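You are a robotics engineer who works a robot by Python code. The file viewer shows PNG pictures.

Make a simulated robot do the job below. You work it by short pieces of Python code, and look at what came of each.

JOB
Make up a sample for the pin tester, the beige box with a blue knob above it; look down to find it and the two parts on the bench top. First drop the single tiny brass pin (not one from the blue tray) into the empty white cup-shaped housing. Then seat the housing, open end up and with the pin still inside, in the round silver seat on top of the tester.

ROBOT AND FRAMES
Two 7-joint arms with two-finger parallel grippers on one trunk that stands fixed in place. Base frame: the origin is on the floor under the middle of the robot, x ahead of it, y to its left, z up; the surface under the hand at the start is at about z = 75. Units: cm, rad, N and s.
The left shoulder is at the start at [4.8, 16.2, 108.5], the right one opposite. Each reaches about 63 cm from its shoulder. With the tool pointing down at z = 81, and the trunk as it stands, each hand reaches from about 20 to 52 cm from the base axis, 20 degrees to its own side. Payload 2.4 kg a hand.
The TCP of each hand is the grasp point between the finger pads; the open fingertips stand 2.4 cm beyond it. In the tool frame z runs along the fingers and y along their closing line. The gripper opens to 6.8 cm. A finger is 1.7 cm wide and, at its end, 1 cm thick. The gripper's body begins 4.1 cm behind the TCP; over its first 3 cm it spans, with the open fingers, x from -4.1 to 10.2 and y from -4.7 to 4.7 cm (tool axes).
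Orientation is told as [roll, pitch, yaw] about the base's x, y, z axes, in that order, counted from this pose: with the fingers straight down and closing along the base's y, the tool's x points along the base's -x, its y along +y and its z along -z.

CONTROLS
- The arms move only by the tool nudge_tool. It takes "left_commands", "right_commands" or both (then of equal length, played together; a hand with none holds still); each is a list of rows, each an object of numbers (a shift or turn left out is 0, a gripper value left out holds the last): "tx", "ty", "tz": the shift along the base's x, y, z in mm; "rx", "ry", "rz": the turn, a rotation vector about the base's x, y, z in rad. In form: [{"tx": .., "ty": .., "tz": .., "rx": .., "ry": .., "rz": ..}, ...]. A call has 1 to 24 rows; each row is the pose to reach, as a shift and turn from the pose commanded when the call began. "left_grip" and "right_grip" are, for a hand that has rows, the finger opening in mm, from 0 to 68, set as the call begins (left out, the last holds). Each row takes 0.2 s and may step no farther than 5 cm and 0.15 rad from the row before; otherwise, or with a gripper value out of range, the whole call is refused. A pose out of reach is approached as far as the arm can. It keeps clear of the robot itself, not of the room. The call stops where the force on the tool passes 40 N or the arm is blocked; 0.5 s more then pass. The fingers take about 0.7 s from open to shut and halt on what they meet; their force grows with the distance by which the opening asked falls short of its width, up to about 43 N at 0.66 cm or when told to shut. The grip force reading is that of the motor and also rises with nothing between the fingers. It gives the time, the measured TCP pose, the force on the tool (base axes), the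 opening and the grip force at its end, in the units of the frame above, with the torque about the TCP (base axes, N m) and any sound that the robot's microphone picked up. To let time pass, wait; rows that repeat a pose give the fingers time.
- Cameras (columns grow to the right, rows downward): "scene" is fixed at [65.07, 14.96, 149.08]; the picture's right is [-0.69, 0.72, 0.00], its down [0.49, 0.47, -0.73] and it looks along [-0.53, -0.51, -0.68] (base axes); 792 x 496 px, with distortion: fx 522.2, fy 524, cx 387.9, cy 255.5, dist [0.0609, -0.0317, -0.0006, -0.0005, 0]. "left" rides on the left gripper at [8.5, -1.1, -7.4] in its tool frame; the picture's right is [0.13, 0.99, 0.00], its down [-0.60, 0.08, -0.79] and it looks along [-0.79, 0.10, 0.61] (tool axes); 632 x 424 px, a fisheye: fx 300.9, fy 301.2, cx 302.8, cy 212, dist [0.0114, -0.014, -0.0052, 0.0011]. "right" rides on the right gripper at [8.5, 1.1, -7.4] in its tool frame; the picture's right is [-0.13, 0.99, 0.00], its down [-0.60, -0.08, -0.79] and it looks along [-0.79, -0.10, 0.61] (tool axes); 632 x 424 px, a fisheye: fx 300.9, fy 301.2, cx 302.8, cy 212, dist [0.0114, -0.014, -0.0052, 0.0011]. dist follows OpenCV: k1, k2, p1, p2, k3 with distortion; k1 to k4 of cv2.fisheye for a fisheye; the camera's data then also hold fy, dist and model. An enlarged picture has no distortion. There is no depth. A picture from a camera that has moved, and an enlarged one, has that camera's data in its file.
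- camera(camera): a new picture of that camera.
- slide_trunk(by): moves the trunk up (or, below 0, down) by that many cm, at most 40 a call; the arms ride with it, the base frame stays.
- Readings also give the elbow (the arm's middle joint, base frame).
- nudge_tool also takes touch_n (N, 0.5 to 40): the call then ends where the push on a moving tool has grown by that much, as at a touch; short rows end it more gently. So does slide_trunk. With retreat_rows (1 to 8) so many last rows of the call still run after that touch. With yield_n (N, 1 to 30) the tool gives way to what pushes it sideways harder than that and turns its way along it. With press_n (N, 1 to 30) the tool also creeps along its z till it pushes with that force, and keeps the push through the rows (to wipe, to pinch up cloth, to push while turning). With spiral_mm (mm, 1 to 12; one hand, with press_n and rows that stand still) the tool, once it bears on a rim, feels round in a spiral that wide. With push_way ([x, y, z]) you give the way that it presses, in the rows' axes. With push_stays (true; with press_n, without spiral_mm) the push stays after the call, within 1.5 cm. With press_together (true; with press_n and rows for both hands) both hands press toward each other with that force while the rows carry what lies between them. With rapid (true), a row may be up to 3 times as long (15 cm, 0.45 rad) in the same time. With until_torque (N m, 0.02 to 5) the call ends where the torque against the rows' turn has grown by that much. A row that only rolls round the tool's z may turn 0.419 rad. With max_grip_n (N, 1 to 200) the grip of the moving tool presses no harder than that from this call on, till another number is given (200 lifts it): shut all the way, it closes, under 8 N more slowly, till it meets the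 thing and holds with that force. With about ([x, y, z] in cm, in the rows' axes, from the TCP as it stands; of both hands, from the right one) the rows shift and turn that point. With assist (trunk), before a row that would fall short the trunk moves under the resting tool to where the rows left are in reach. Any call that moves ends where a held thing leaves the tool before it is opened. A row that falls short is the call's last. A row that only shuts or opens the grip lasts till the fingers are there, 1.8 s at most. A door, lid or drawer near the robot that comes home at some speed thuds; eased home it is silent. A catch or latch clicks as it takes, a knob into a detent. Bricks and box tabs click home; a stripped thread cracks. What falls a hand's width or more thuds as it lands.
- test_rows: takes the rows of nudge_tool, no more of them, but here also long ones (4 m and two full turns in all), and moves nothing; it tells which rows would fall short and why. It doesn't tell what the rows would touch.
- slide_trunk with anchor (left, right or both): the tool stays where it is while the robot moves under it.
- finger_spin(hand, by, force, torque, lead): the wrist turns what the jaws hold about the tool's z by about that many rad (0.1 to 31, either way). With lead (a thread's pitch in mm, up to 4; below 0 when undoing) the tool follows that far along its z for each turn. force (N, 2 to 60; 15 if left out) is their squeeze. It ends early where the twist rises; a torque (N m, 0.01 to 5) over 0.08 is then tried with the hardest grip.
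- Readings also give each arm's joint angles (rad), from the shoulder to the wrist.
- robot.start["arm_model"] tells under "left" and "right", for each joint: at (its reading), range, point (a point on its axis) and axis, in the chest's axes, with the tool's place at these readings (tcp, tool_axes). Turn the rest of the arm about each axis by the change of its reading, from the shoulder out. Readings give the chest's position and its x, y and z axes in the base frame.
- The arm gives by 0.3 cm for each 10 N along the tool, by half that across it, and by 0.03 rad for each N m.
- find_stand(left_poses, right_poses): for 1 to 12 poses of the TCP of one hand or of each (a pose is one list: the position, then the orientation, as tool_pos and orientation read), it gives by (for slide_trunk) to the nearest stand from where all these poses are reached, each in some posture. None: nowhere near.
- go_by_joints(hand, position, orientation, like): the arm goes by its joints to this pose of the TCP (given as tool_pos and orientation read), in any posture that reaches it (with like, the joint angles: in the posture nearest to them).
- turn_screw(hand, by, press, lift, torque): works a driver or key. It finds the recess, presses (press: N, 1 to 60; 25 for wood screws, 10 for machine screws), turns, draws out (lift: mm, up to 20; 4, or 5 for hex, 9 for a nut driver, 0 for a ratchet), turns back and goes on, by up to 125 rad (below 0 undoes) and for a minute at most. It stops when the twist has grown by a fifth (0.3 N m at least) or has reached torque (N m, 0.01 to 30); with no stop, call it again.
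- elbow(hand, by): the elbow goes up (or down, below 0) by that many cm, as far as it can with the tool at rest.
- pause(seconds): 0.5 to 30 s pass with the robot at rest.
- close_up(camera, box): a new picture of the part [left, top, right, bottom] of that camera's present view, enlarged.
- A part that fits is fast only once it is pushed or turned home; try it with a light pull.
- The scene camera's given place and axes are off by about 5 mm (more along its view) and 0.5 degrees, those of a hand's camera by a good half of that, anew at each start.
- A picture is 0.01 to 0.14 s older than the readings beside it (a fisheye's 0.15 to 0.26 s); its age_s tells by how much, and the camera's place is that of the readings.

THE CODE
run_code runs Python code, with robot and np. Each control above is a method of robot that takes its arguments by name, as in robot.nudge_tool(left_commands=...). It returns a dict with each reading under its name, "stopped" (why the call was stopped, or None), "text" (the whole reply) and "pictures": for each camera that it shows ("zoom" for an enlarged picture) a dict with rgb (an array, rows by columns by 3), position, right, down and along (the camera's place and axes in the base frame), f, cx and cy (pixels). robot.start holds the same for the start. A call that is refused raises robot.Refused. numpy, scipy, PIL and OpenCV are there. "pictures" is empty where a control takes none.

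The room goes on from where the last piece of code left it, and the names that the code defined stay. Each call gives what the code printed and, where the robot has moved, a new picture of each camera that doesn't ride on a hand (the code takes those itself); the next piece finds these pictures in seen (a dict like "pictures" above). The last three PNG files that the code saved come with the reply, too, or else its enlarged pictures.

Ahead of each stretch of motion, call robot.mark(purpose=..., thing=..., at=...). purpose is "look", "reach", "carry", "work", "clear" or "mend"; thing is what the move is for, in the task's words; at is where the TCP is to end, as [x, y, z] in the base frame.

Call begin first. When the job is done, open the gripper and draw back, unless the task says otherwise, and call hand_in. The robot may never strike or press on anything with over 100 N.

Request:
begin()

```text
The code runs in /workdir/runs/start0.
t: 0.0
left_tool_pos: [27.55, -3.77, 117.82]
left_orientation: [0.002, 0.002, 0.0]
left_contact_force: [1.5, -0.1, 0.4]
left_ft_torque: [-0.02, 0.02, 0.0]
left_grip_width: 6.81
left_grasp_force: 0.1
left_joint angles: [2.344, 0.075, -1.265, 1.319, 2.182, -2.009, 1.491]
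left_elbow: [23.41, 15.56, 123.99]
right_tool_pos: [21.32, -25.01, 111.87]
right_orientation: [0.002, -0.001, 0.0]
right_contact_force: [-0.1, -0.6, 0.1]
right_ft_torque: [0.02, 0.01, 0.02]
right_grip_width: 6.79
right_grasp_force: 0.0
right_joint angles: [0.454, 2.142, 0.304, 2.126, 2.402, -1.775, 0.634]
right_elbow: [2.68, -36.0, 122.05]
trunk travel left (down, up): [-30.0, 55.0]
chest position: [3.19, -0.32, 108.65]
chest axes: [[0.993, 0.0004, -0.1177], [-0.0002, 1.0, 0.0019], [0.1177, -0.0019, 0.993]]
at 0 s; pictures: scene
```

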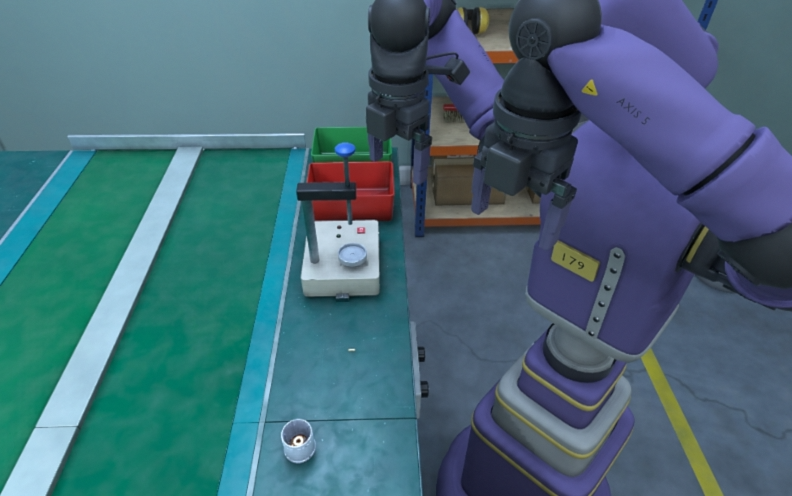

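```python
from PIL import Image
import cv2
print(robot.start.keys())
print({k:v for k,v in robot.start['pictures']['scene'].items() if k!='rgb'})
def save(p,name): Image.fromarray(p['rgb']).save(name)
r=robot.camera(camera='left'); L0=r['pictures']['left']; save(L0,'l.png')
print({k:v for k,v in L0.items() if k!='rgb'})
r=robot.camera(camera='right'); R0=r['pictures']['right']; save(R0,'r.png')
print({k:v for k,v in R0.items() if k!='rgb'})
r=robot.close_up(camera='scene',box=[250,320,410,480]); Z0=r['pictures']['zoom']; save(Z0,'z.png')
print({k:v for k,v in Z0.items() if k!='rgb'}, Z0['rgb'].shape)
print(robot.start['arm_model'])
```

```text
dict_keys(['stopped', 'text', 't', 'left_tool_pos', 'left_orientation', 'left_contact_force', 'left_ft_torque', 'left_grip_width', 'left_grasp_force', 'left_joint angles', 'left_elbow', 'right_tool_pos', 'right_orientation', 'right_contact_force', 'right_ft_torque', 'right_grip_width', 'right_grasp_force', 'right_joint angles', 'right_elbow', 'trunk travel left (down, up)', 'chest position', 'chest axes', 'pictures', 'arm_model'])
{'position': array([ 65.07,  14.96, 149.08]), 'right': array([-0.6916,  0.7222,  0.    ]), 'down': array([ 0.4919,  0.471 , -0.7323]), 'along': array([-0.5289, -0.5065, -0.681 ]), 'f': 522.2, 'cx': 387.9, 'cy': 255.5, 'fy': 524.0, 'dist': array([ 0.0609, -0.0317, -0.0006, -0.0005,  0.    ]), 'model': 'radial', 'age_s': 0.092}
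{'position': array([ 19.  ,  -5.08, 125.15]), 'right': array([-0.1291,  0.9917,  0.0021]), 'down': array([0.6043, 0.077 , 0.793 ]), 'along': array([ 0.7862,  0.1036, -0.6092]), 'f': 300.9, 'cx': 302.8, 'cy': 212.0, 'fy': 301.2, 'dist': array([ 0.0114, -0.014 , -0.0052,  0.0011]), 'model': 'fisheye', 'age_s': 0.207}
{'position': array([ 12.79, -23.83, 119.39]), 'right': array([ 1.282e-01,  9.917e-01, -4.000e-04]), 'down': array([ 0.6051, -0.0779,  0.7924]), 'along': array([ 0.7858, -0.1018, -0.61  ]), 'f': 300.9, 'cx': 302.8, 'cy': 212.0, 'fy': 301.2, 'dist': array([ 0.0114, -0.014 , -0.0052,  0.0011]), 'model': 'fisheye', 'age_s': 0.206}
{'position': array([ 65.07,  14.96, 149.08]), 'right': array([-0.6916,  0.7222,  0.    ]), 'down': array([ 0.4919,  0.471 , -0.7323]), 'along': array([-0.5289, -0.5065, -0.681 ]), 'f': 1649.3, 'cx': 577.8, 'cy': -202.2, 'age_s': 0.092} (498, 792, 3)
{'left': {'at': [2.34345, 0.07505, -1.26467, 1.31999, 2.18114, -2.00835, 1.49016], 'range': [[-1.15192, 2.96706], [-0.40143, 2.56563], [-2.56563, 2.56563], [0.03491, 2.51327], [-2.86234, 2.86234], [-2.00713, 2.00713], [-3.00197, 3.00197]], 'point': [[1.6, 10.32, -0.02], [1.61, 16.44, -0.03], [6.71, 16.98, 4.98], [18.2, 15.77, 17.38], [20.27, 10.21, 22.03], [20.59, -3.33, 28.51], [21.25, -3.35, 23.05]], 'axis': [[-0.0002, -1.0, 0.0019], [-0.7007, 0.0015, 0.7135], [-0.7115, -0.0761, -0.6986], [0.6842, -0.3019, -0.6639], [-0.0213, 0.9017, -0.4319], [-0.9895, -0.0808, -0.1198], [-0.1204, 0.0027, 0.9927]], 'slides': [False, False, False, False, False, False, False], 'tcp': [22.58, -3.38, 12.03], 'tool_axes': [[-0.9927, -0.0003, -0.1204], [0.0001, 1.0, -0.0027], [0.1204, -0.0027, -0.9927]]}, 'right': {'at': [0.45431, 2.14152, 0.30404, 2.12529, 2.4021, -1.77552, 0.63373], 'range': [[-1.15192, 2.96706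], [-0.40143, 2.56563], [-2.56563, 2.56563], [0.03491, 2.51327], [-2.86234, 2.86234], [-2.00713, 2.00713], [-3.00197, 3.00197]], 'point': [[1.6, -9.9, 0.02], [1.6, -16.01, 0.03], [-0.12, -22.04, 3.52], [-2.17, -35.69, 13.35], [3.69, -33.24, 17.41], [15.08, -24.51, 21.83], [15.74, -24.54, 16.38]], 'axis': [[-0.0002, -1.0, 0.0019], [-0.8969, -0.0006, -0.4422], [-0.239, -0.8406, 0.4861], [-0.6234, 0.5167, 0.5868], [0.7588, 0.5809, 0.2946], [0.5877, -0.8056, 0.0747], [0.1207, -0.0041, -0.9927]], 'slides': [False, False, False, False, False, False, False], 'tcp': [17.08, -24.58, 5.36], 'tool_axes': [[-0.9927, -0.0004, -0.1207], [0.0001, 1.0, -0.0041], [0.1207, -0.0041, -0.9927]]}}
at 0 s; pictures: l.png, r.png, z.png
```

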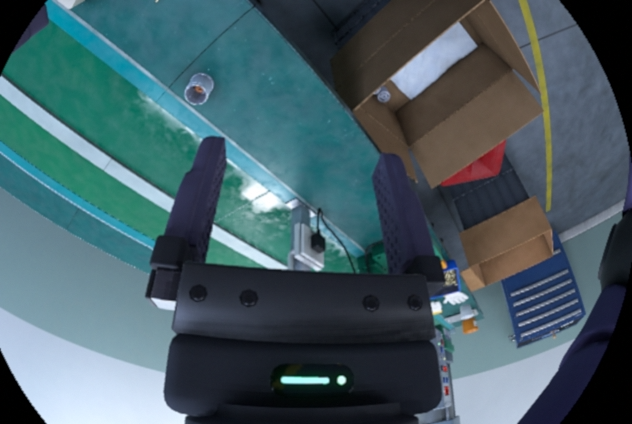

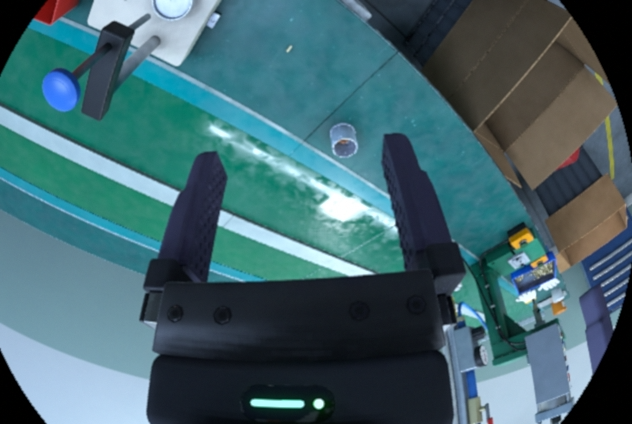

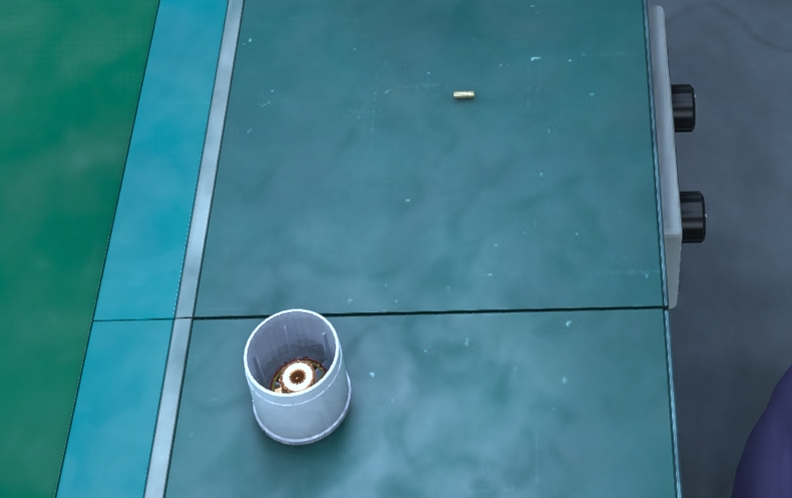

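```python
def cu(cam,box,name=None):
    r=robot.close_up(camera=cam,box=box); p=r['pictures']['zoom']
    if name: save(p,name)
    return p
Zpin=cu('scene',[322,330,382,370],'a.png')
Zh=cu('scene',[248,408,348,472],'b.png')
Zt=cu('scene',[250,130,430,310],'c.png')
for p in (Zpin,Zh,Zt): print({k:v for k,v in p.items() if k!='rgb'}, p['rgb'].shape)
```

```text
{'position': array([ 65.07,  14.96, 149.08]), 'right': array([-0.6916,  0.7222,  0.    ]), 'down': array([ 0.4919,  0.471 , -0.7323]), 'along': array([-0.5289, -0.5065, -0.681 ]), 'f': 6560.4, 'cx': 845.9, 'cy': -931.6, 'age_s': 0.092} (498, 792, 3)
{'position': array([ 65.07,  14.96, 149.08]), 'right': array([-0.6916,  0.7222,  0.    ]), 'down': array([ 0.4919,  0.471 , -0.7323]), 'along': array([-0.5289, -0.5065, -0.681 ]), 'f': 4119.1, 'cx': 1098.6, 'cy': -1188.9, 'age_s': 0.092} (498, 792, 3)
{'position': array([ 65.07,  14.96, 149.08]), 'right': array([-0.6916,  0.7222,  0.    ]), 'down': array([ 0.4919,  0.471 , -0.7323]), 'along': array([-0.5289, -0.5065, -0.681 ]), 'f': 1454.9, 'cx': 528.4, 'cy': 346.9, 'age_s': 0.092} (498, 792, 3)
at 0 s; pictures: a.png, b.png, c.png
```

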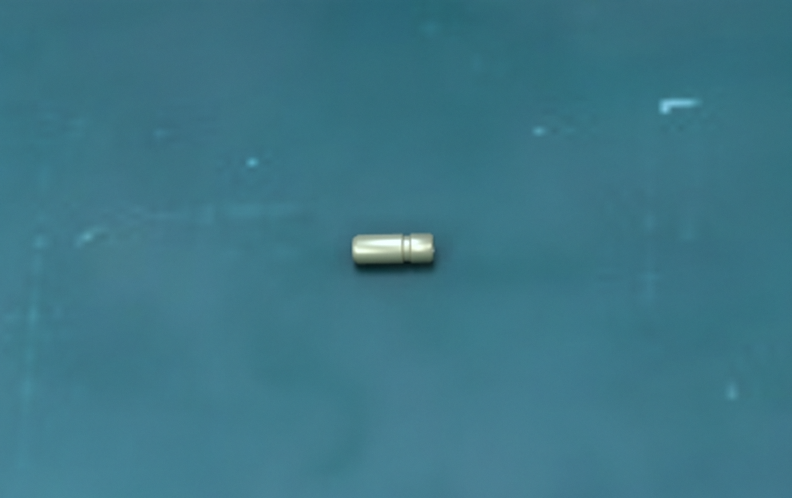

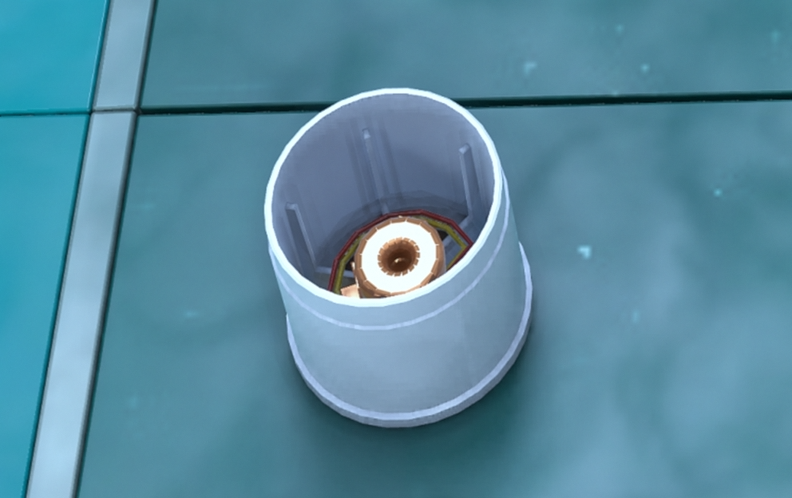

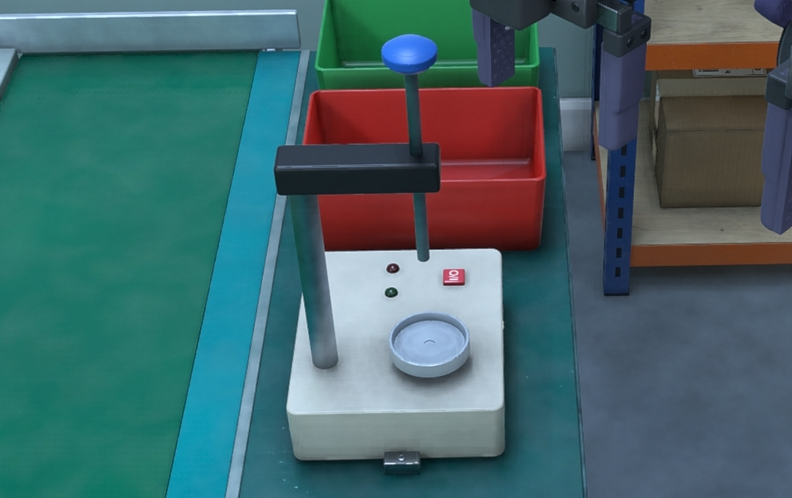

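```python
Rpin=cu('right',[260,30,320,70],'a.png')
Rh=cu('right',[304,113,384,167],'b.png')
Rt=cu('right',[30,0,240,140],'c.png')
for p in (Rpin,Rh,Rt): print({k:v for k,v in p.items() if k!='rgb'}, p['rgb'].shape)
```

```text
{'position': array([ 12.79, -23.83, 119.39]), 'right': array([ 1.282e-01,  9.917e-01, -4.000e-04]), 'down': array([ 0.6051, -0.0779,  0.7924]), 'along': array([ 0.7858, -0.1018, -0.61  ]), 'f': 2357.6, 'cx': 431.7, 'cy': 1734.1, 'age_s': 0.206} (632, 632, 3)
{'position': array([ 12.79, -23.83, 119.39]), 'right': array([ 1.282e-01,  9.917e-01, -4.000e-04]), 'down': array([ 0.6051, -0.0779,  0.7924]), 'along': array([ 0.7858, -0.1018, -0.61  ]), 'f': 2234.7, 'cx': -9.1, 'cy': 874.4, 'age_s': 0.206} (632, 632, 3)
{'position': array([ 12.79, -23.83, 119.39]), 'right': array([ 1.282e-01,  9.917e-01, -4.000e-04]), 'down': array([ 0.6051, -0.0779,  0.7924]), 'along': array([ 0.7858, -0.1018, -0.61  ]), 'f': 327.7, 'cx': 702.5, 'cy': 702.5, 'age_s': 0.206} (632, 632, 3)
at 0 s; pictures: a.png, b.png, c.png
```

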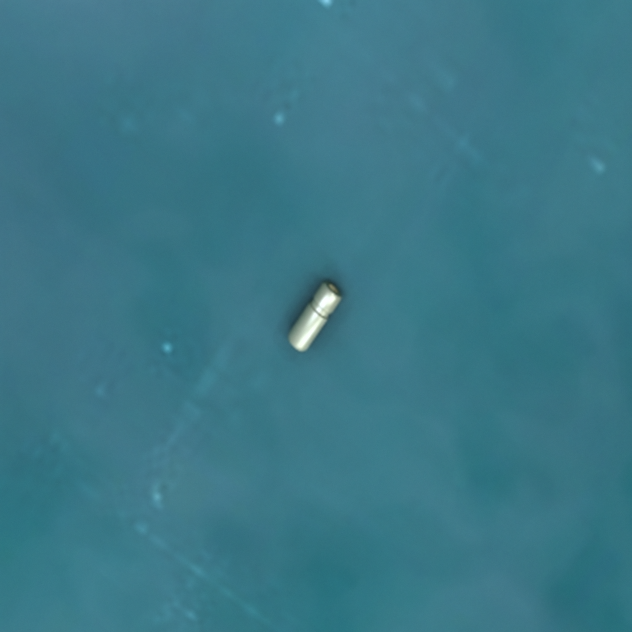

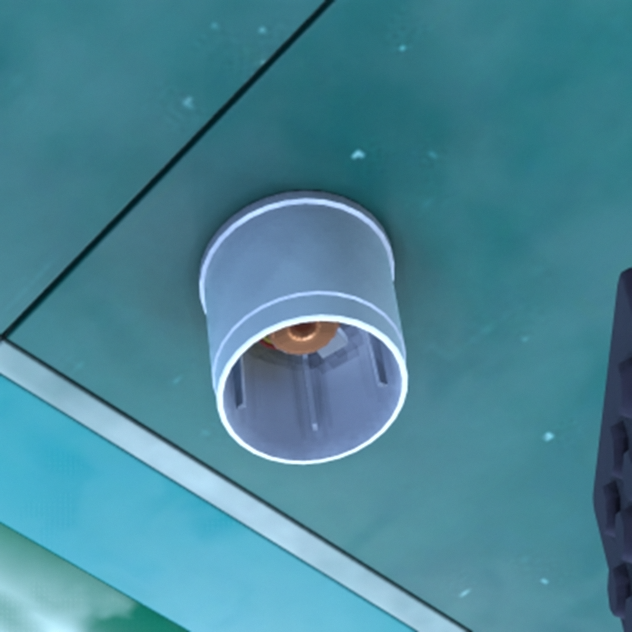

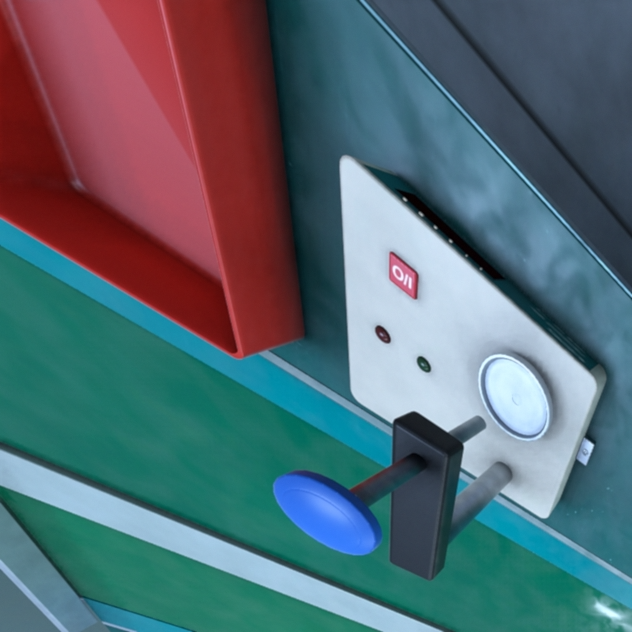

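```python
def ray(p,u,v):
    if p.get('model')=='fisheye':
        K=np.array([[p['f'],0,p['cx']],[0,p['fy'],p['cy']],[0,0,1]])
        x,y=cv2.fisheye.undistortPoints(np.array([[[u,v]]],float),K,np.array(p['dist'],float)).ravel()
    elif p.get('model')=='radial':
        K=np.array([[p['f'],0,p['cx']],[0,p['fy'],p['cy']],[0,0,1]])
        x,y=cv2.undistortPoints(np.array([[[u,v]]],float),K,np.array(p['dist'],float)).ravel()
    else:
        x=(u-p['cx'])/p['f']; y=(v-p['cy'])/p['f']
    d=x*p['right']+y*p['down']+p['along']
    return np.array(p['position'],float), d/np.linalg.norm(d)
def tri(*obs):
    A=np.zeros((3,3));b=np.zeros(3);rs=[]
    for p,u,v in obs:
        o,d=ray(p,u,v); M=np.eye(3)-np.outer(d,d); A+=M;b+=M@o; rs.append((o,M))
    X=np.linalg.solve(A,b)
    return X.round(2),[round(float(np.linalg.norm(M@(X-o))),2) for o,M in rs]
def onz(p,u,v,z):
    o,d=ray(p,u,v); return o+d*(z-o[2])/d[2]
def proj(p,X):
    X=np.array(X,float)-p['position']; c=np.array([X@p['right'],X@p['down'],X@p['along']])
    if p.get('model')=='fisheye':
        K=np.array([[p['f'],0,p['cx']],[0,p['fy'],p['cy']],[0,0,1]])
        return cv2.fisheye.projectPoints(c.reshape(1,1,3),np.zeros(3),np.zeros(3),K,np.array(p['dist'],float))[0].ravel()
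    if p.get('model')=='radial':
        K=np.array([[p['f'],0,p['cx']],[0,p['fy'],p['cy']],[0,0,1]])
        return cv2.projectPoints(c.reshape(1,1,3),np.zeros(3),np.zeros(3),K,np.array(p['dist'],float))[0].ravel()
    return np.array([p['cx']+p['f']*c[0]/c[2],p['cy']+p['f']*c[1]/c[2]])
print('pin',tri((Zpin,393,249),(Rpin,315,316)))
print('pin end A',tri((Zpin,352,249),(Rpin,297,346)))
print('pin end B',tri((Zpin,434,248),(Rpin,333,288)))
print('speck',tri((Zpin,252,162),(Rpin,167,347)))
print('speck',tri((Zpin,539,131),(Rpin,279,118)))
print('h rim',tri((Zh,384,197),(Rh,312,390)))
print('h donut',tri((Zh,398,256),(Rh,304,328)))
print('seat',tri((Zt,430,342),(Rt,517,398)))
print('plunger tip',tri((Zt,423,258),(Rt,479,424)))
print('knob',tri((Zt,409,50),(Rt,325,513)))
print('post base',tri((Zt,325,361),(Rt,501,474)))
print('switch',tri((Zt,454,276),(Rt,403,275)))
print('red led',tri((Zt,393,268),(Rt,382,334)))
print('green led',tri((Zt,391,292),(Rt,423,364)))
print('corner',tri((Zt,503,408),(Rt,605,370)))
print('corner',tri((Zt,288,410),(Rt,547,517)))
print('corner',tri((Zt,501,250),(Rt,343,156)))
print('bar hole',tri((Zt,416,153),(Rt,418,461)))
Lh=cu('left',[160,62,240,116],'a.png')
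Lp=cu('left',[130,0,190,30],'b.png')
Zt2=cu('scene',[322,232,382,274],'c.png')
```

```text
pin (array([ 29.53, -27.92,  75.41]), [0.14, 0.14])
pin end A (array([ 29.94, -28.31,  75.46]), [0.14, 0.14])
pin end B (array([ 29.13, -27.54,  75.41]), [0.15, 0.15])
speck (array([ 29.76, -30.57,  75.21]), [0.14, 0.14])
speck (array([ 26.61, -28.03,  75.22]), [0.13, 0.13])
h rim (array([ 46.91, -20.72,  79.59]), [0.21, 0.21])
h donut (array([ 46.9 , -20.72,  77.4 ]), [0.21, 0.21])
seat (array([ 17.02, -40.37,  81.68]), [0.01, 0.01])
plunger tip (array([ 17.1 , -40.54,  89.11]), [0.09, 0.09])
knob (array([ 16.86, -40.77, 104.32]), [0.01, 0.01])
post base (array([ 22.29, -45.69,  80.23]), [0.26, 0.26])
switch (array([  9.92, -45.39,  80.31]), [0.0, 0.0])
red led (array([ 12.25, -49.52,  80.13]), [0.04, 0.04])
green led (array([ 14.19, -47.62,  80.13]), [0.04, 0.04])
corner (array([ 16.75, -33.08,  79.98]), [0.44, 0.44])
corner (array([ 27.02, -43.51,  80.12]), [0.08, 0.08])
corner (array([  5.38, -45.17,  80.29]), [0.11, 0.11])
bar hole (array([ 17.02, -40.58,  97.27]), [0.02, 0.02])
at 0 s; pictures: a.png, b.png, c.png
```

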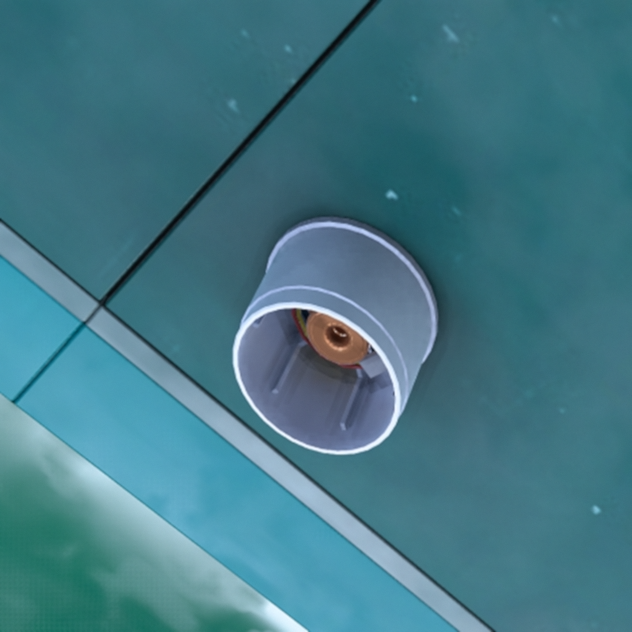

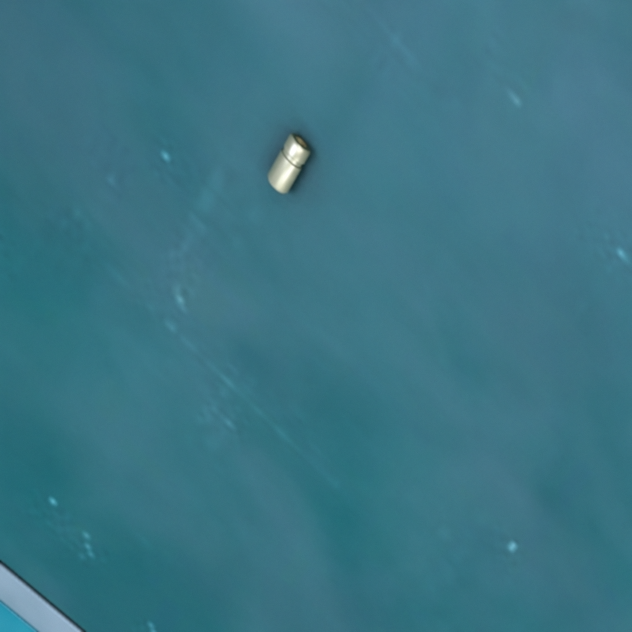

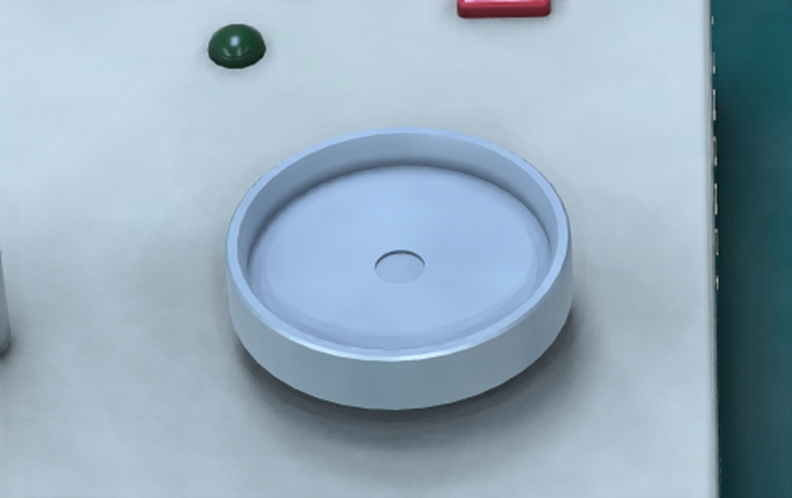

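```python
G1=cu('scene',[340,30,490,200],'a.png')
G2=cu('scene',[450,50,620,260],'b.png')
Zt3=cu('scene',[285,135,385,235],'c.png')
```

```text
at 0 s; pictures: a.png, b.png, c.png
```

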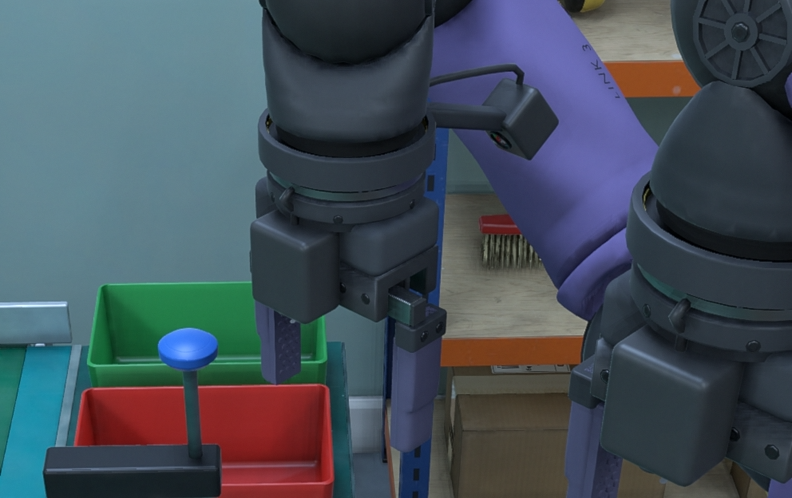

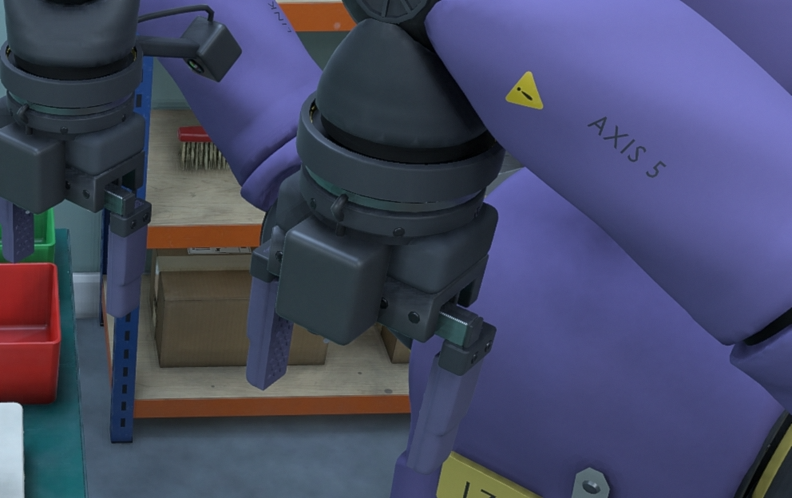

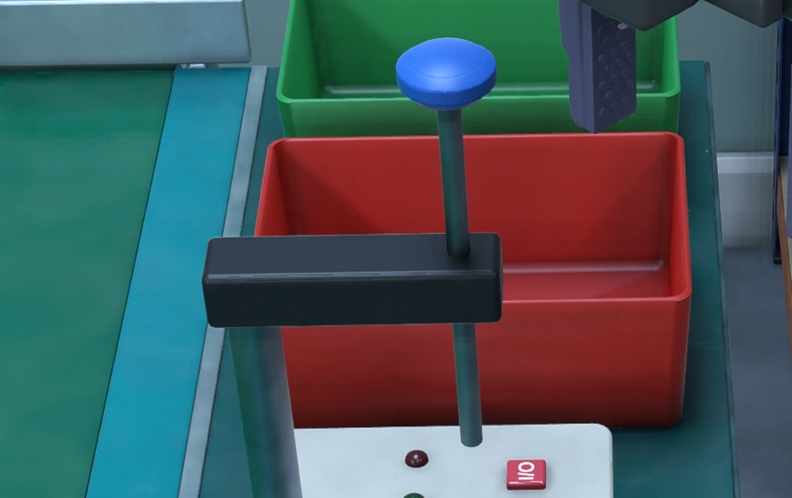

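```python
from scipy.spatial.transform import Rotation as Rot
from scipy.optimize import least_squares
R0m=np.diag([-1.,1,-1])
def Rtool(rpy): return Rot.from_euler('xyz',rpy).as_matrix()@R0m
def Rty(tilt,yaw,flip=False):
    R=Rot.from_euler('z',yaw,degrees=True).as_matrix()@Rot.from_euler('y',-tilt,degrees=True).as_matrix()@R0m
    if flip: R=R@np.diag([-1.,-1,1])
    return R
state=dict(robot.start)
def cur(r=None):
    r=r or state
    return np.array(r['right_tool_pos']),Rtool(r['right_orientation'])
def row(p,R,p0,Rr0):
    d=(np.array(p)-p0)*10; rv=Rot.from_matrix(R@Rr0.T).as_rotvec()
    return dict(tx=float(d[0]),ty=float(d[1]),tz=float(d[2]),rx=float(rv[0]),ry=float(rv[1]),rz=float(rv[2]))
p0,Rr0=cur()
def test(poses):
    r=robot.test_rows(right_commands=[row(p,R,p0,Rr0) for p,R in poses]); print(r['text']); return r
poses=[([29.5,-27.9,86],Rty(0,-44)),([29.5,-27.9,77.6],Rty(0,-44)),([29.5,-27.9,84],Rty(0,-44)),([46.9,-20.7,84],Rty(0,-20)),([46.9,-20.7,81.5],Rty(0,-20)),([46.9,-20.7,85],Rty(0,-20)),([43,-20.3,83],Rty(48,-10)),([45.7,-20.5,79.3],Rty(48,-10)),([45.7,-20.5,86.5],Rty(48,-10)),([28,-28,86.5],Rty(48,-45)),([16,-32,86.5],Rty(48,-80)),([16.8,-39.2,86.5],Rty(48,-80)),([16.8,-39.2,85],Rty(48,-80))]
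r=test(poses)
# gripper outline check
im=G1['rgb'].copy()
for pt,c in [((-4.1,2,-4.1),(255,0,0)),((-4.1,-2,-4.1),(255,0,0)),((-4.1,2,-8),(255,0,0)),((8.5,1.1,-7.4),(255,255,0)),((11.1,1.2,-7.8),(0,255,0)),((9.3,1.2,-6.4),(0,255,0)),((0.85,3.4,2.4),(0,255,255)),((-0.85,3.4,2.4),(0,255,255)),((0.85,-3.4,2.4),(0,255,255)),((-0.85,-3.4,2.4),(0,255,255)),((-0.85,4.4,2.4),(0,255,255)),((-0.85,-4.4,2.4),(0,255,255))]:
    u=proj(G1,p0+Rr0@np.array(pt)); cv2.circle(im,tuple(int(round(x)) for x in u),2,c,-1)
Image.fromarray(im).save('a.png')
```

```text
right hand would fall short: row 4, 5, 6, 7, 8, 10, 11, 12, 13 (row 4: joint 1, 2 at its end (1 is at the shoulder); short by 3.6 cm and 0.087 rad; the last pose is in reach with the trunk moved by 5.0 cm; with assist the robot looks for a place from which the rows are in reach)
at 0 s; pictures: scene, a.png
```

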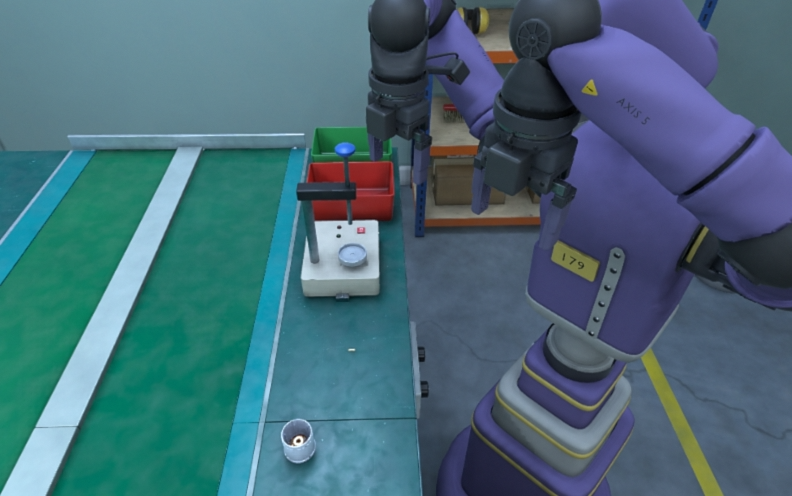

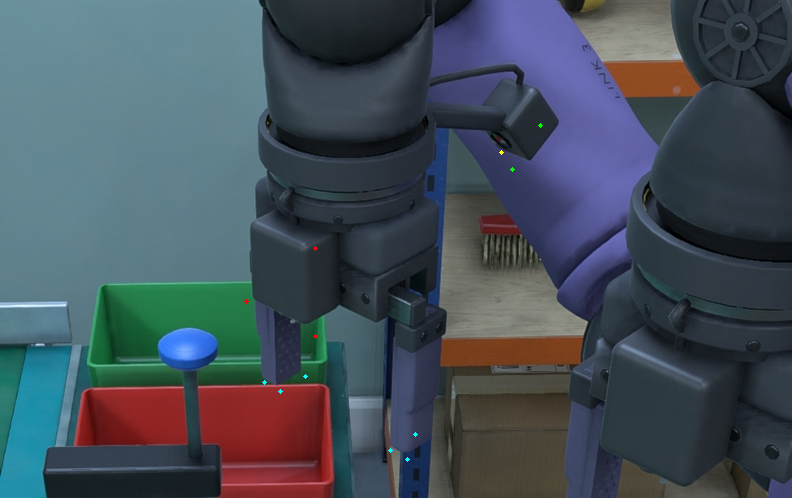

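```python
AM=robot.start['arm_model']['right']
q0=np.array(AM['at']); rng=np.array(AM['range']); Pj=np.array(AM['point']); Aj=np.array(AM['axis']); Aj/=np.linalg.norm(Aj,axis=1)[:,None]
C0=np.array(robot.start['chest position']); CA=np.array(robot.start['chest axes']).T
T0=np.array(AM['tool_axes']).T
def rod(a,t):
    K=np.array([[0,-a[2],a[1]],[a[2],0,-a[0]],[-a[1],a[0],0]]); return np.eye(3)+np.sin(t)*K+(1-np.cos(t))*K@K
def fk(q,dz=0,C=None,A=None):
    C=C0 if C is None else C; A=CA if A is None else A
    R=np.eye(3);t=np.zeros(3);pts=[]
    for i in range(7):
        pts.append(R@Pj[i]+t)
        Ri=rod(Aj[i],q[i]-q0[i]); t=R@(Pj[i]-Ri@Pj[i])+t; R=R@Ri
    p=R@np.array(AM['tcp'])+t
    c=C+[0,0,dz]
    return c+A@p, A@R@T0, [c+A@x for x in pts]
print(fk(q0)[0],fk(q0)[1].round(3),fk(q0)[2][3])
def ik(p,R,qi,dz=0,w=0.01,qref=None):
    qref=qi if qref is None else qref
    def f(q):
        pp,RR,_=fk(q,dz); return np.r_[pp-p,20*Rot.from_matrix(RR@R.T).as_rotvec(),w*(q-qref)]
    s=least_squares(f,np.clip(qi,rng[:,0]+1e-3,rng[:,1]-1e-3),bounds=(rng[:,0],rng[:,1]),max_nfev=60)
    return s.x,np.linalg.norm(s.fun[:6])
q=q0.copy()
for p,R in poses:
    q,e=ik(np.array(p),R,q,w=0.1); print(p,q.round(2),round(e,2),fk(q)[2][3].round(0))
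```

```text
[ 20.786228 -24.903352 111.915462] [[-1.    -0.001  0.003]
 [-0.001  1.    -0.002]
 [-0.003 -0.002 -1.   ]] [  2.613623 -36.036233 122.094148]
[29.5, -27.9, 86] [-0.57  2.07  0.19  2.08  1.67 -0.91  1.46] 0.0 [ 14. -37. 116.]
[29.5, -27.9, 77.6] [-1.02  2.19  0.28  1.91  1.51 -0.62  1.59] 0.0 [ 19. -35. 112.]
[29.5, -27.9, 84] [-0.68  2.1   0.2   2.05  1.63 -0.83  1.49] 0.0 [ 15. -37. 115.]
[46.9, -20.7, 84] [-1.15  2.57  0.68  1.3   2.08 -0.91  0.8 ] 2.9 [ 25. -28. 113.]
[46.9, -20.7, 81.5] [-1.15  2.57  0.6   1.35  2.08 -0.79  0.82] 4.02 [ 25. -28. 113.]
[46.9, -20.7, 85] [-1.15  2.57  0.71  1.28  2.07 -0.95  0.8 ] 2.51 [ 25. -28. 113.]
[43, -20.3, 83] [-1.15  2.52  0.46  1.97  0.27 -0.93  2.33] 0.0 [ 25. -29. 112.]
[45.7, -20.5, 79.3] [-1.15  2.57  0.37  1.83  0.22 -0.72  2.42] 2.99 [ 25. -29. 112.]
[45.7, -20.5, 86.5] [-1.01  2.57  0.42  1.91  0.41 -0.8   2.27] 0.0 [ 24. -28. 115.]
[28, -28, 86.5] [-0.95  2.33  0.22  2.51  0.47 -1.51  2.75] 0.87 [ 21. -33. 114.]
[16, -32, 86.5] [-1.15  2.01  0.35  2.51  0.75 -1.82  3.  ] 4.12 [ 16. -38. 109.]
[16.8, -39.2, 86.5] [-1.15  1.16  0.65  2.51  0.25 -1.76  2.1 ] 1.03 [ -2. -39. 104.]
[16.8, -39.2, 85] [-1.15  1.16  0.57  2.51  0.19 -1.74  2.14] 0.16 [ -2. -39. 104.]
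at 0 s; pictures: none, as the robot has not moved
```

```python
rs=np.random.default_rng(0)
def margin(q): return np.min(np.minimum(q-rng[:,0],rng[:,1]-q))
mid=rng.mean(1); half=(rng[:,1]-rng[:,0])/2
def ikc(p,R,qi,dz=0,wc=0.3,ws=0.3):
    def f(q):
        pp,RR,_=fk(q,dz); return np.r_[5*(pp-p),100*Rot.from_matrix(RR@R.T).as_rotvec(),wc*((q-mid)/half)**3,ws*(q-qi)]
    s=least_squares(f,np.clip(qi,rng[:,0]+1e-3,rng[:,1]-1e-3),bounds=(rng[:,0],rng[:,1]),max_nfev=80)
    return s.x,np.linalg.norm(s.fun[:6])/5
def fam(p,R,dz=0,n=25):
    out=[]
    for i in range(n):
        qi=rs.uniform(rng[:,0],rng[:,1]); q,e=ikc(np.array(p),R,qi,dz,1.0,0.0)
        if e<0.1 and not any(np.abs(q-o).max()<0.3 for o in out): out.append(q)
    return out
for name,p,R in [('pin',[29.5,-27.9,77.6],Rty(0,-44)),('pin flip',[29.5,-27.9,77.6],Rty(0,-44,True)),('drop',[46.9,-20.7,81.5],Rty(0,-10)),('grasp dn',[45.7,-20.5,79.3],Rty(48,-10)),('seat dn',[16.8,-39.2,85],Rty(48,-70)),('grasp up',[46.2,-20.5,78.6],Rty(70,-10,True)),('seat up',[16.8,-39.7,84.5],Rty(70,-70,True))]:
    print(name)
    for q in fam(p,R): print('  ',q.round(2),'m',round(margin(q),2),'elbow',fk(q)[2][3].round(0))
```

```text
pin
   [ 0.87  1.28 -1.23  1.91  1.2  -1.24  1.43] m 0.6 elbow [ 12. -39. 102.]
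   [ 1.84 -0.23  2.4   1.92 -1.43 -0.77 -0.91] m 0.16 elbow [ 28. -13. 110.]
   [-1.02  2.19  0.27  1.92  1.52 -0.61  1.59] m 0.13 elbow [ 19. -35. 112.]
   [ 0.99  1.29 -1.37  1.92 -1.92  1.2  -1.7 ] m 0.6 elbow [ 12. -39. 103.]
pin flip
   [ 1.86 -0.22  2.42  1.92  1.7   0.75 -0.91] m 0.14 elbow [ 29. -13. 111.]
   [-1.01  2.2   0.26  1.92 -1.62  0.6   1.59] m 0.14 elbow [ 19. -35. 112.]
   [ 0.96  1.29 -1.34  1.92 -1.92  1.21  1.44] m 0.6 elbow [ 12. -39. 103.]
   [ 0.69 -0.4   1.01  1.92 -0.73 -1.85  2.79] m 0.0 elbow [18. -9. 90.]
   [ 0.69 -0.4   1.01  1.92  2.42  1.85 -0.35] m 0.0 elbow [18. -9. 90.]
   [ 0.91  1.28 -1.28  1.91  1.21 -1.22 -1.71] m 0.6 elbow [ 12. -39. 103.]
   [-1.02  2.19  0.27  1.91  1.52 -0.61 -1.55] m 0.13 elbow [ 19. -35. 112.]
drop
   [ 1.47  0.54 -1.64  0.92 -1.61  1.32 -2.58] m 0.42 elbow [ 26. -26. 104.]
   [ 1.4   0.54 -1.46  0.91  1.4  -1.39  0.55] m 0.62 elbow [ 26. -26. 103.]
   [ 1.57 -0.32  1.86  0.92  1.46  1.24  2.72] m 0.08 elbow [ 28. -11. 105.]
   [ 1.34 -0.33  1.33  0.91 -1.24 -1.47 -0.39] m 0.08 elbow [ 27. -11. 101.]
   [ 1.19  0.47 -0.95  0.91  1.   -1.58  0.48] m 0.42 elbow [ 25. -25.  99.]
grasp dn
   [ 0.62  0.75 -0.85  1.72  0.14 -1.05  1.09] m 0.79 elbow [ 16. -31.  93.]
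   [ 0.39  0.48 -0.4   1.72  0.05 -1.09  0.68] m 0.79 elbow [ 13. -26.  88.]
seat dn
grasp up
   [ 0.28 -0.39  0.51  1.62 -2.86  0.47 -0.76] m 0.0 elbow [11. -8. 87.]
   [ 0.34  0.57 -0.62  1.62  2.58  0.75  1.32] m 0.28 elbow [ 11. -28.  88.]
   [ 0.43  0.66 -0.8   1.62 -0.56 -0.81 -1.67] m 0.9 elbow [ 13. -29.  90.]
   [ 0.23 -0.3   0.39  1.62  0.15 -0.44  2.64] m 0.1 elbow [ 10. -10.  86.]
seat up
   [ 1.44 -0.18  2.56  2.41  0.75 -1.25  1.26] m 0.0 elbow [ 27. -13. 101.]
   [-0.01  1.54 -1.09  2.41 -0.21 -1.97 -0.55] m 0.03 elbow [  6. -40. 105.]
   [-0.69  0.18  0.39  2.41 -0.75 -1.17 -1.83] m 0.1 elbow [-10. -21.  91.]
   [-0.67  0.13  0.41  2.41  2.39  1.13  1.26] m 0.1 elbow [-10. -20.  90.]
   [ 2.77  1.61  2.42  2.41 -0.22 -1.97 -0.57] m 0.04 elbow [  5. -40. 105.]
at 0 s; pictures: none, as the robot has not moved
```

```python
qA=np.array([0.87,1.28,-1.23,1.91,1.2,-1.24,1.43])
for dz in (0,5,10,15):
    print('dz',dz)
    q=qA.copy()
    for name,p,R in [('pin',[29.5,-27.9,77.6],Rty(0,-44)),('drop0',[46.9,-20.7,81.5],Rty(0,-20)),('drop15',[46.3,-20.6,81.5],Rty(15,-15)),('grasp',[45.7,-20.5,79.3],Rty(48,-10)),('mid',[30,-28,87],Rty(48,-35))]:
        q,e=ikc(np.array(p),R,q,dz); print('  ',name,q.round(2),'e',round(e,2),'m',round(margin(q),2),fk(q,dz)[2][3].round(0))
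    for yaw in (-30,-45,-60,-75,-90,-105):
        d=np.array([np.cos(np.radians(yaw)),np.sin(np.radians(yaw)),0])
        for back,z in ((6.5,87),(1.2,87),(1.2,85)):
            p=np.array([17,-40.4,z])-back*d
            q2,e=ikc(p,Rty(48,yaw),q,dz); print('     yaw',yaw,back,z,q2.round(2),'e',round(e,2),'m',round(margin(q2),2),fk(q2,dz)[2][3].round(0))
```

```text
2.1  -1.74  2.51 -1.08 -1.27  2.89] e 0.71 m 0.0 [  6. -38. 118.]
     yaw -30 1.2 87 [ 0.75  2.24 -1.89  2.47 -0.68 -0.71  2.44] e 0.0 m 0.04 [ -3. -37. 118.]
     yaw -30 1.2 85 [ 0.58  2.11 -1.84  2.42 -0.76 -0.85  2.57] e 0.0 m 0.1 [ -0. -38. 117.]
     yaw -45 6.5 87 [-0.39  1.98 -1.36  2.51 -0.82 -1.48  3.  ] e 3.77 m 0.0 [  9. -39. 115.]
     yaw -45 1.2 87 [ 0.28  2.11 -1.53  2.51 -0.46 -1.05  2.68] e 1.17 m 0.0 [  3. -38. 118.]
     yaw -45 1.2 85 [ 0.58  2.03 -1.75  2.51 -0.4  -1.09  2.48] e 0.04 m 0.0 [  1. -39. 116.]
     yaw -60 6.5 87 [-0.6   1.82 -0.8   2.51 -0.3  -1.62  2.88] e 5.87 m 0.0 [  9. -40. 110.]
     yaw -60 1.2 87 [ 0.25  2.01 -1.31  2.51 -0.04 -1.22  2.62] e 2.25 m 0.0 [  4. -39. 116.]
     yaw -60 1.2 85 [ 0.33  1.91 -1.41  2.51 -0.08 -1.31  2.58] e 0.97 m 0.0 [  4. -40. 114.]
     yaw -75 6.5 87 [ 0.09  1.49 -0.85  2.51  0.31 -1.95  2.51] e 4.84 m 0.0 [  6. -40. 104.]
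     yaw -75 1.2 87 [ 0.4   1.86 -1.2   2.51  0.35 -1.5   2.54] e 1.77 m 0.0 [  4. -40. 113.]
     yaw -75 1.2 85 [ 0.48  1.8  -1.35  2.51  0.25 -1.54  2.57] e 0.56 m 0.0 [  4. -40. 111.]
     yaw -90 6.5 87 [ 1.65  1.43 -2.24  2.51  0.72 -2.01  2.8 ] e 2.03 m 0.0 [ 10. -40. 107.]
     yaw -90 1.2 87 [ 0.68  1.75 -1.29  2.51  0.57 -1.75  2.6 ] e 0.09 m 0.0 [  4. -40. 110.]
     yaw -90 1.2 85 [ 0.64  1.7  -1.33  2.46  0.51 -1.73  2.63] e 0.0 m 0.05 [  5. -40. 109.]
     yaw -105 6.5 87 [ 1.82  1.38 -2.29  2.44  0.98 -2.01  2.97] e 0.0 m 0.0 [ 11. -39. 108.]
     yaw -105 1.2 87 [ 0.7   1.65 -1.19  2.39  0.8  -1.89  2.71] e 0.0 m 0.12 [  6. -40. 109.]
     yaw -105 1.2 85 [ 0.66  1.6  -1.21  2.34  0.75 -1.86  2.74] e 0.0 m 0.15 [  6. -40. 107.]
dz 5
   pin [ 0.79  1.18 -1.27  1.76  1.12 -1.11  1.4 ] e 0.0 m 0.76 [ 13. -37. 105.]
   drop0 [ 1.24  0.42 -1.27  0.69  1.23 -1.33  0.61] e 0.0 m 0.66 [ 26. -24. 104.]
   drop15 [ 1.13  0.64 -1.3   1.22  0.98 -1.18  0.88] e 0.0 m 0.83 [ 23. -29. 103.]
   grasp [ 0.77  0.75 -1.2   1.52  0.06 -0.89  1.38] e 0.0 m 0.99 [ 17. -31.  99.]
   mid [ 0.53  1.3  -1.17  2.38  0.01 -1.5   1.89] e 0.0 m 0.13 [  9. -39. 106.]
     yaw -30 6.5 87 [ 0.1   1.87 -1.77  2.4  -0.96 -1.28  2.75] e 0.0 m 0.11 [  4. -40. 118.]
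     yaw -30 1.2 87 [ 0.33  1.94 -1.71  2.32 -0.79 -1.    2.68] e 0.0 m 0.19 [  3. -40. 119.]
     yaw -30 1.2 85 [ 0.26  1.84 -1.66  2.26 -0.79 -1.05  2.69] e 0.0 m 0.26 [  4. -40. 117.]
     yaw -45 6.5 87 [ 0.02  1.77 -1.55  2.51 -0.63 -1.47  2.69] e 0.45 m 0.0 [  5. -40. 116.]
     yaw -45 1.2 87 [ 0.38  1.88 -1.65  2.42 -0.45 -1.18  2.59] e 0.0 m 0.1 [  3. -40. 118.]
     yaw -45 1.2 85 [ 0.31  1.79 -1.61  2.34 -0.46 -1.21  2.61] e 0.0 m 0.17 [  4. -40. 116.]
     yaw -60 6.5 87 [-0.18  1.61 -1.12  2.51 -0.27 -1.66  2.66] e 1.76 m 0.0 [  5. -40. 112.]
     yaw -60 1.2 87 [ 0.41  1.79 -1.53  2.46 -0.13 -1.37  2.57] e 0.0 m 0.06 [  4. -40. 116.]
     yaw -60 1.2 85 [ 0.34  1.71 -1.5   2.38 -0.16 -1.39  2.6 ] e 0.0 m 0.13 [  5. -40. 114.]
     yaw -75 6.5 87 [ 0.07  1.47 -1.06  2.51  0.1  -1.87  2.62] e 1.17 m 0.0 [  6. -40. 109.]
     yaw -75 1.2 87 [ 0.44  1.7  -1.39  2.44  0.17 -1.56  2.61] e 0.0 m 0.07 [  5. -40. 114.]
     yaw -75 1.2 85 [ 0.37  1.62 -1.37  2.37  0.13 -1.55  2.64] e 0.0 m 0.15 [  6. -40. 112.]
     yaw -90 6.5 87 [ 0.36  1.39 -1.12  2.46  0.42 -2.    2.73] e 0.0 m 0.0 [  8. -39. 107.]
     yaw -90 1.2 87 [ 0.46  1.6  -1.25  2.37  0.44 -1.71  2.68] e 0.0 m 0.15 [  6. -40. 112.]
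     yaw -90 1.2 85 [ 0.39  1.54 -1.23  2.3   0.39 -1.69  2.7 ] e 0.0 m 0.22 [  7. -40. 111.]
     yaw -105 6.5 87 [ 0.93  1.33 -1.55  2.3   0.76 -2.01  2.92] e 0.0 m 0.0 [ 11. -39. 108.]
     yaw -105 1.2 87 [ 0.49  1.52 -1.14  2.25  0.67 -1.82  2.76] e 0.0 m 0.19 [  7. -40. 110.]
     yaw -105 1.2 85 [ 0.43  1.46 -1.12  2.19  0.62 -1.8   2.77] e 0.0 m 0.21 [  7. -40. 109.]
dz 10
   pin [ 0.72  1.05 -1.3   1.55  1.07 -1.    1.35] e 0.0 m 0.96 [ 13. -36. 107.]
   drop0 [ 1.19  0.19 -1.15  0.23  1.15 -1.15  0.37] e 0.56 m 0.19 [ 26. -19. 108.]
   drop15 [ 1.    0.52 -1.19  0.99  0.88 -1.07  0.77] e 0.0 m 0.92 [ 22. -26. 105.]
   grasp [ 0.61  0.58 -1.01  1.26 -0.1  -0.72  1.31] e 0.0 m 0.98 [ 16. -28. 100.]
   mid [ 0.16  1.12 -0.88  2.19 -0.16 -1.39  1.8 ] e 0.0 m 0.32 [  7. -37. 106.]
     yaw -30 6.5 87 [-0.24  1.65 -1.42  2.21 -0.9  -1.33  2.76] e 0.0 m 0.25 [  5. -40. 118.]
     yaw -30 1.2 87 [-0.09  1.72 -1.36  2.14 -0.79 -1.11  2.74] e 0.0 m 0.26 [  6. -40. 119.]
     yaw -30 1.2 85 [-0.15  1.63 -1.3   2.06 -0.79 -1.1   2.73] e 0.0 m 0.28 [  5. -40. 117.]
     yaw -45 6.5 87 [-0.22  1.58 -1.3   2.33 -0.6  -1.46  2.67] e 0.0 m 0.18 [  5. -40. 116.]
     yaw -45 1.2 87 [-0.07  1.66 -1.28  2.22 -0.48 -1.24  2.67] e 0.0 m 0.29 [  5. -40. 118.]
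     yaw -45 1.2 85 [-0.13  1.58 -1.21  2.14 -0.49 -1.23  2.65] e 0.0 m 0.35 [  5. -40. 116.]
     yaw -60 6.5 87 [-0.21  1.46 -1.09  2.38 -0.3  -1.62  2.61] e 0.0 m 0.13 [  4. -40. 113.]
     yaw -60 1.2 87 [-0.05  1.59 -1.15  2.26 -0.19 -1.39  2.63] e 0.0 m 0.25 [  6. -40. 116.]
     yaw -60 1.2 85 [-0.13  1.51 -1.07  2.17 -0.22 -1.37  2.61] e 0.0 m 0.34 [  5. -40. 114.]
     yaw -75 6.5 87 [-0.24  1.3  -0.8   2.36 -0.05 -1.79  2.53] e 0.0 m 0.15 [  4. -39. 110.]
     yaw -75 1.2 87 [-0.06  1.51 -0.98  2.24  0.07 -1.54  2.63] e 0.0 m 0.27 [  6. -40. 115.]
     yaw -75 1.2 85 [-0.14  1.42 -0.9   2.16  0.03 -1.52  2.59] e 0.0 m 0.36 [  5. -40. 113.]
     yaw -90 6.5 87 [-0.29  1.01 -0.44  2.27  0.01 -1.97  2.34] e 0.0 m 0.04 [  2. -36. 105.]
     yaw -90 1.2 87 [-0.08  1.4  -0.77  2.18  0.29 -1.68  2.63] e 0.0 m 0.32 [  5. -40. 112.]
     yaw -90 1.2 85 [-0.17  1.29 -0.67  2.09  0.2  -1.67  2.56] e 0.0 m 0.34 [  4. -39. 110.]
     yaw -105 6.5 87 [ 0.32  1.16 -0.98  2.11  0.49 -2.01  2.76] e 0.0 m 0.0 [  9. -37. 107.]
     yaw -105 1.2 87 [-0.13  1.24 -0.52  2.07  0.41 -1.84  2.6 ] e 0.0 m 0.16 [  5. -39. 109.]
     yaw -105 1.2 85 [-0.22  1.07 -0.38  1.99  0.25 -1.85  2.46] e 0.0 m 0.16 [  3. -37. 106.]
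dz 15
   pin [ 0.66  0.89 -1.31  1.28  1.07 -0.87  1.25] e 0.0 m 1.13 [ 14. -33. 109.]
   drop0 [ 1.1   0.19 -1.26  0.23  1.24 -0.98  0.38] e 2.52 m 0.19 [ 25. -18. 111.]
   drop15 [ 1.01  0.34 -1.32  0.57  1.02 -0.83  0.62] e 0.0 m 0.54 [ 23. -22. 109.]
   grasp [ 0.59  0.39 -0.94  0.88 -0.3  -0.48  1.39] e 0.0 m 0.8 [ 17. -24. 104.]
   mid [-0.05  0.89 -0.66  1.97 -0.32 -1.22  1.68] e 0.0 m 0.55 [  4. -34. 107.]
     yaw -30 6.5 87 [-0.5   1.44 -1.08  1.98 -0.91 -1.22  2.71] e 0.0 m 0.29 [  3. -40. 118.]
     yaw -30 1.2 87 [-0.4   1.5  -1.01  1.92 -0.81 -1.05  2.69] e 0.0 m 0.31 [  4. -40. 119.]
     yaw -30 1.2 85 [-0.45  1.4  -0.91  1.82 -0.84 -0.99  2.66] e 0.0 m 0.34 [  3. -40. 117.]
     yaw -45 6.5 87 [-0.53  1.35 -0.9   2.1  -0.64 -1.34  2.57] e 0.0 m 0.42 [  2. -39. 117.]
     yaw -45 1.2 87 [-0.43  1.43 -0.87  2.   -0.52 -1.17  2.59] e 0.0 m 0.41 [  4. -40. 118.]
     yaw -45 1.2 85 [-0.5   1.32 -0.74  1.9  -0.56 -1.1   2.52] e 0.0 m 0.48 [  2. -39. 116.]
     yaw -60 6.5 87 [-0.64  1.12 -0.53  2.14 -0.45 -1.44  2.35] e 0.0 m 0.37 [ -2. -37. 113.]
     yaw -60 1.2 87 [-0.51  1.31 -0.61  2.03 -0.29 -1.3   2.47] e 0.0 m 0.48 [  2. -39. 116.]
     yaw -60 1.2 85 [-0.6   1.12 -0.42  1.93 -0.37 -1.21  2.31] e 0.0 m 0.55 [ -1. -37. 113.]
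     yaw -75 6.5 87 [-0.59  0.76 -0.25  2.12 -0.41 -1.55  2.05] e 0.0 m 0.39 [ -5. -32. 108.]
     yaw -75 1.2 87 [-0.62  0.9  -0.14  2.02 -0.25 -1.41  2.09] e 0.0 m 0.5 [ -3. -35. 110.]
     yaw -75 1.2 85 [-0.55  0.86 -0.21  1.92 -0.29 -1.36  2.1 ] e 0.0 m 0.6 [ -3. -34. 109.]
     yaw -90 6.5 87 [-0.4   0.55 -0.17  2.04 -0.39 -1.73  1.96] e 0.0 m 0.28 [ -3. -29. 104.]
     yaw -90 1.2 87 [-0.46  0.7  -0.06  1.96 -0.23 -1.59  1.99] e 0.0 m 0.42 [ -3. -32. 107.]
     yaw -90 1.2 85 [-0.41  0.7  -0.13  1.86 -0.24 -1.54  2.05] e 0.0 m 0.47 [ -2. -32. 106.]
     yaw -105 6.5 87 [-0.21  0.41 -0.08  1.9  -0.41 -1.87  1.93] e 0.0 m 0.14 [  0. -26. 102.]
     yaw -105 1.2 87 [-0.3   0.58 -0.    1.86 -0.23 -1.76  1.99] e 0.0 m 0.25 [ -1. -29. 104.]
     yaw -105 1.2 85 [-0.27  0.58 -0.06  1.76 -0.22 -1.7   2.05] e 0.0 m 0.31 [ -0. -29. 104.]
at 0 s; pictures: none, as the robot has not moved
```

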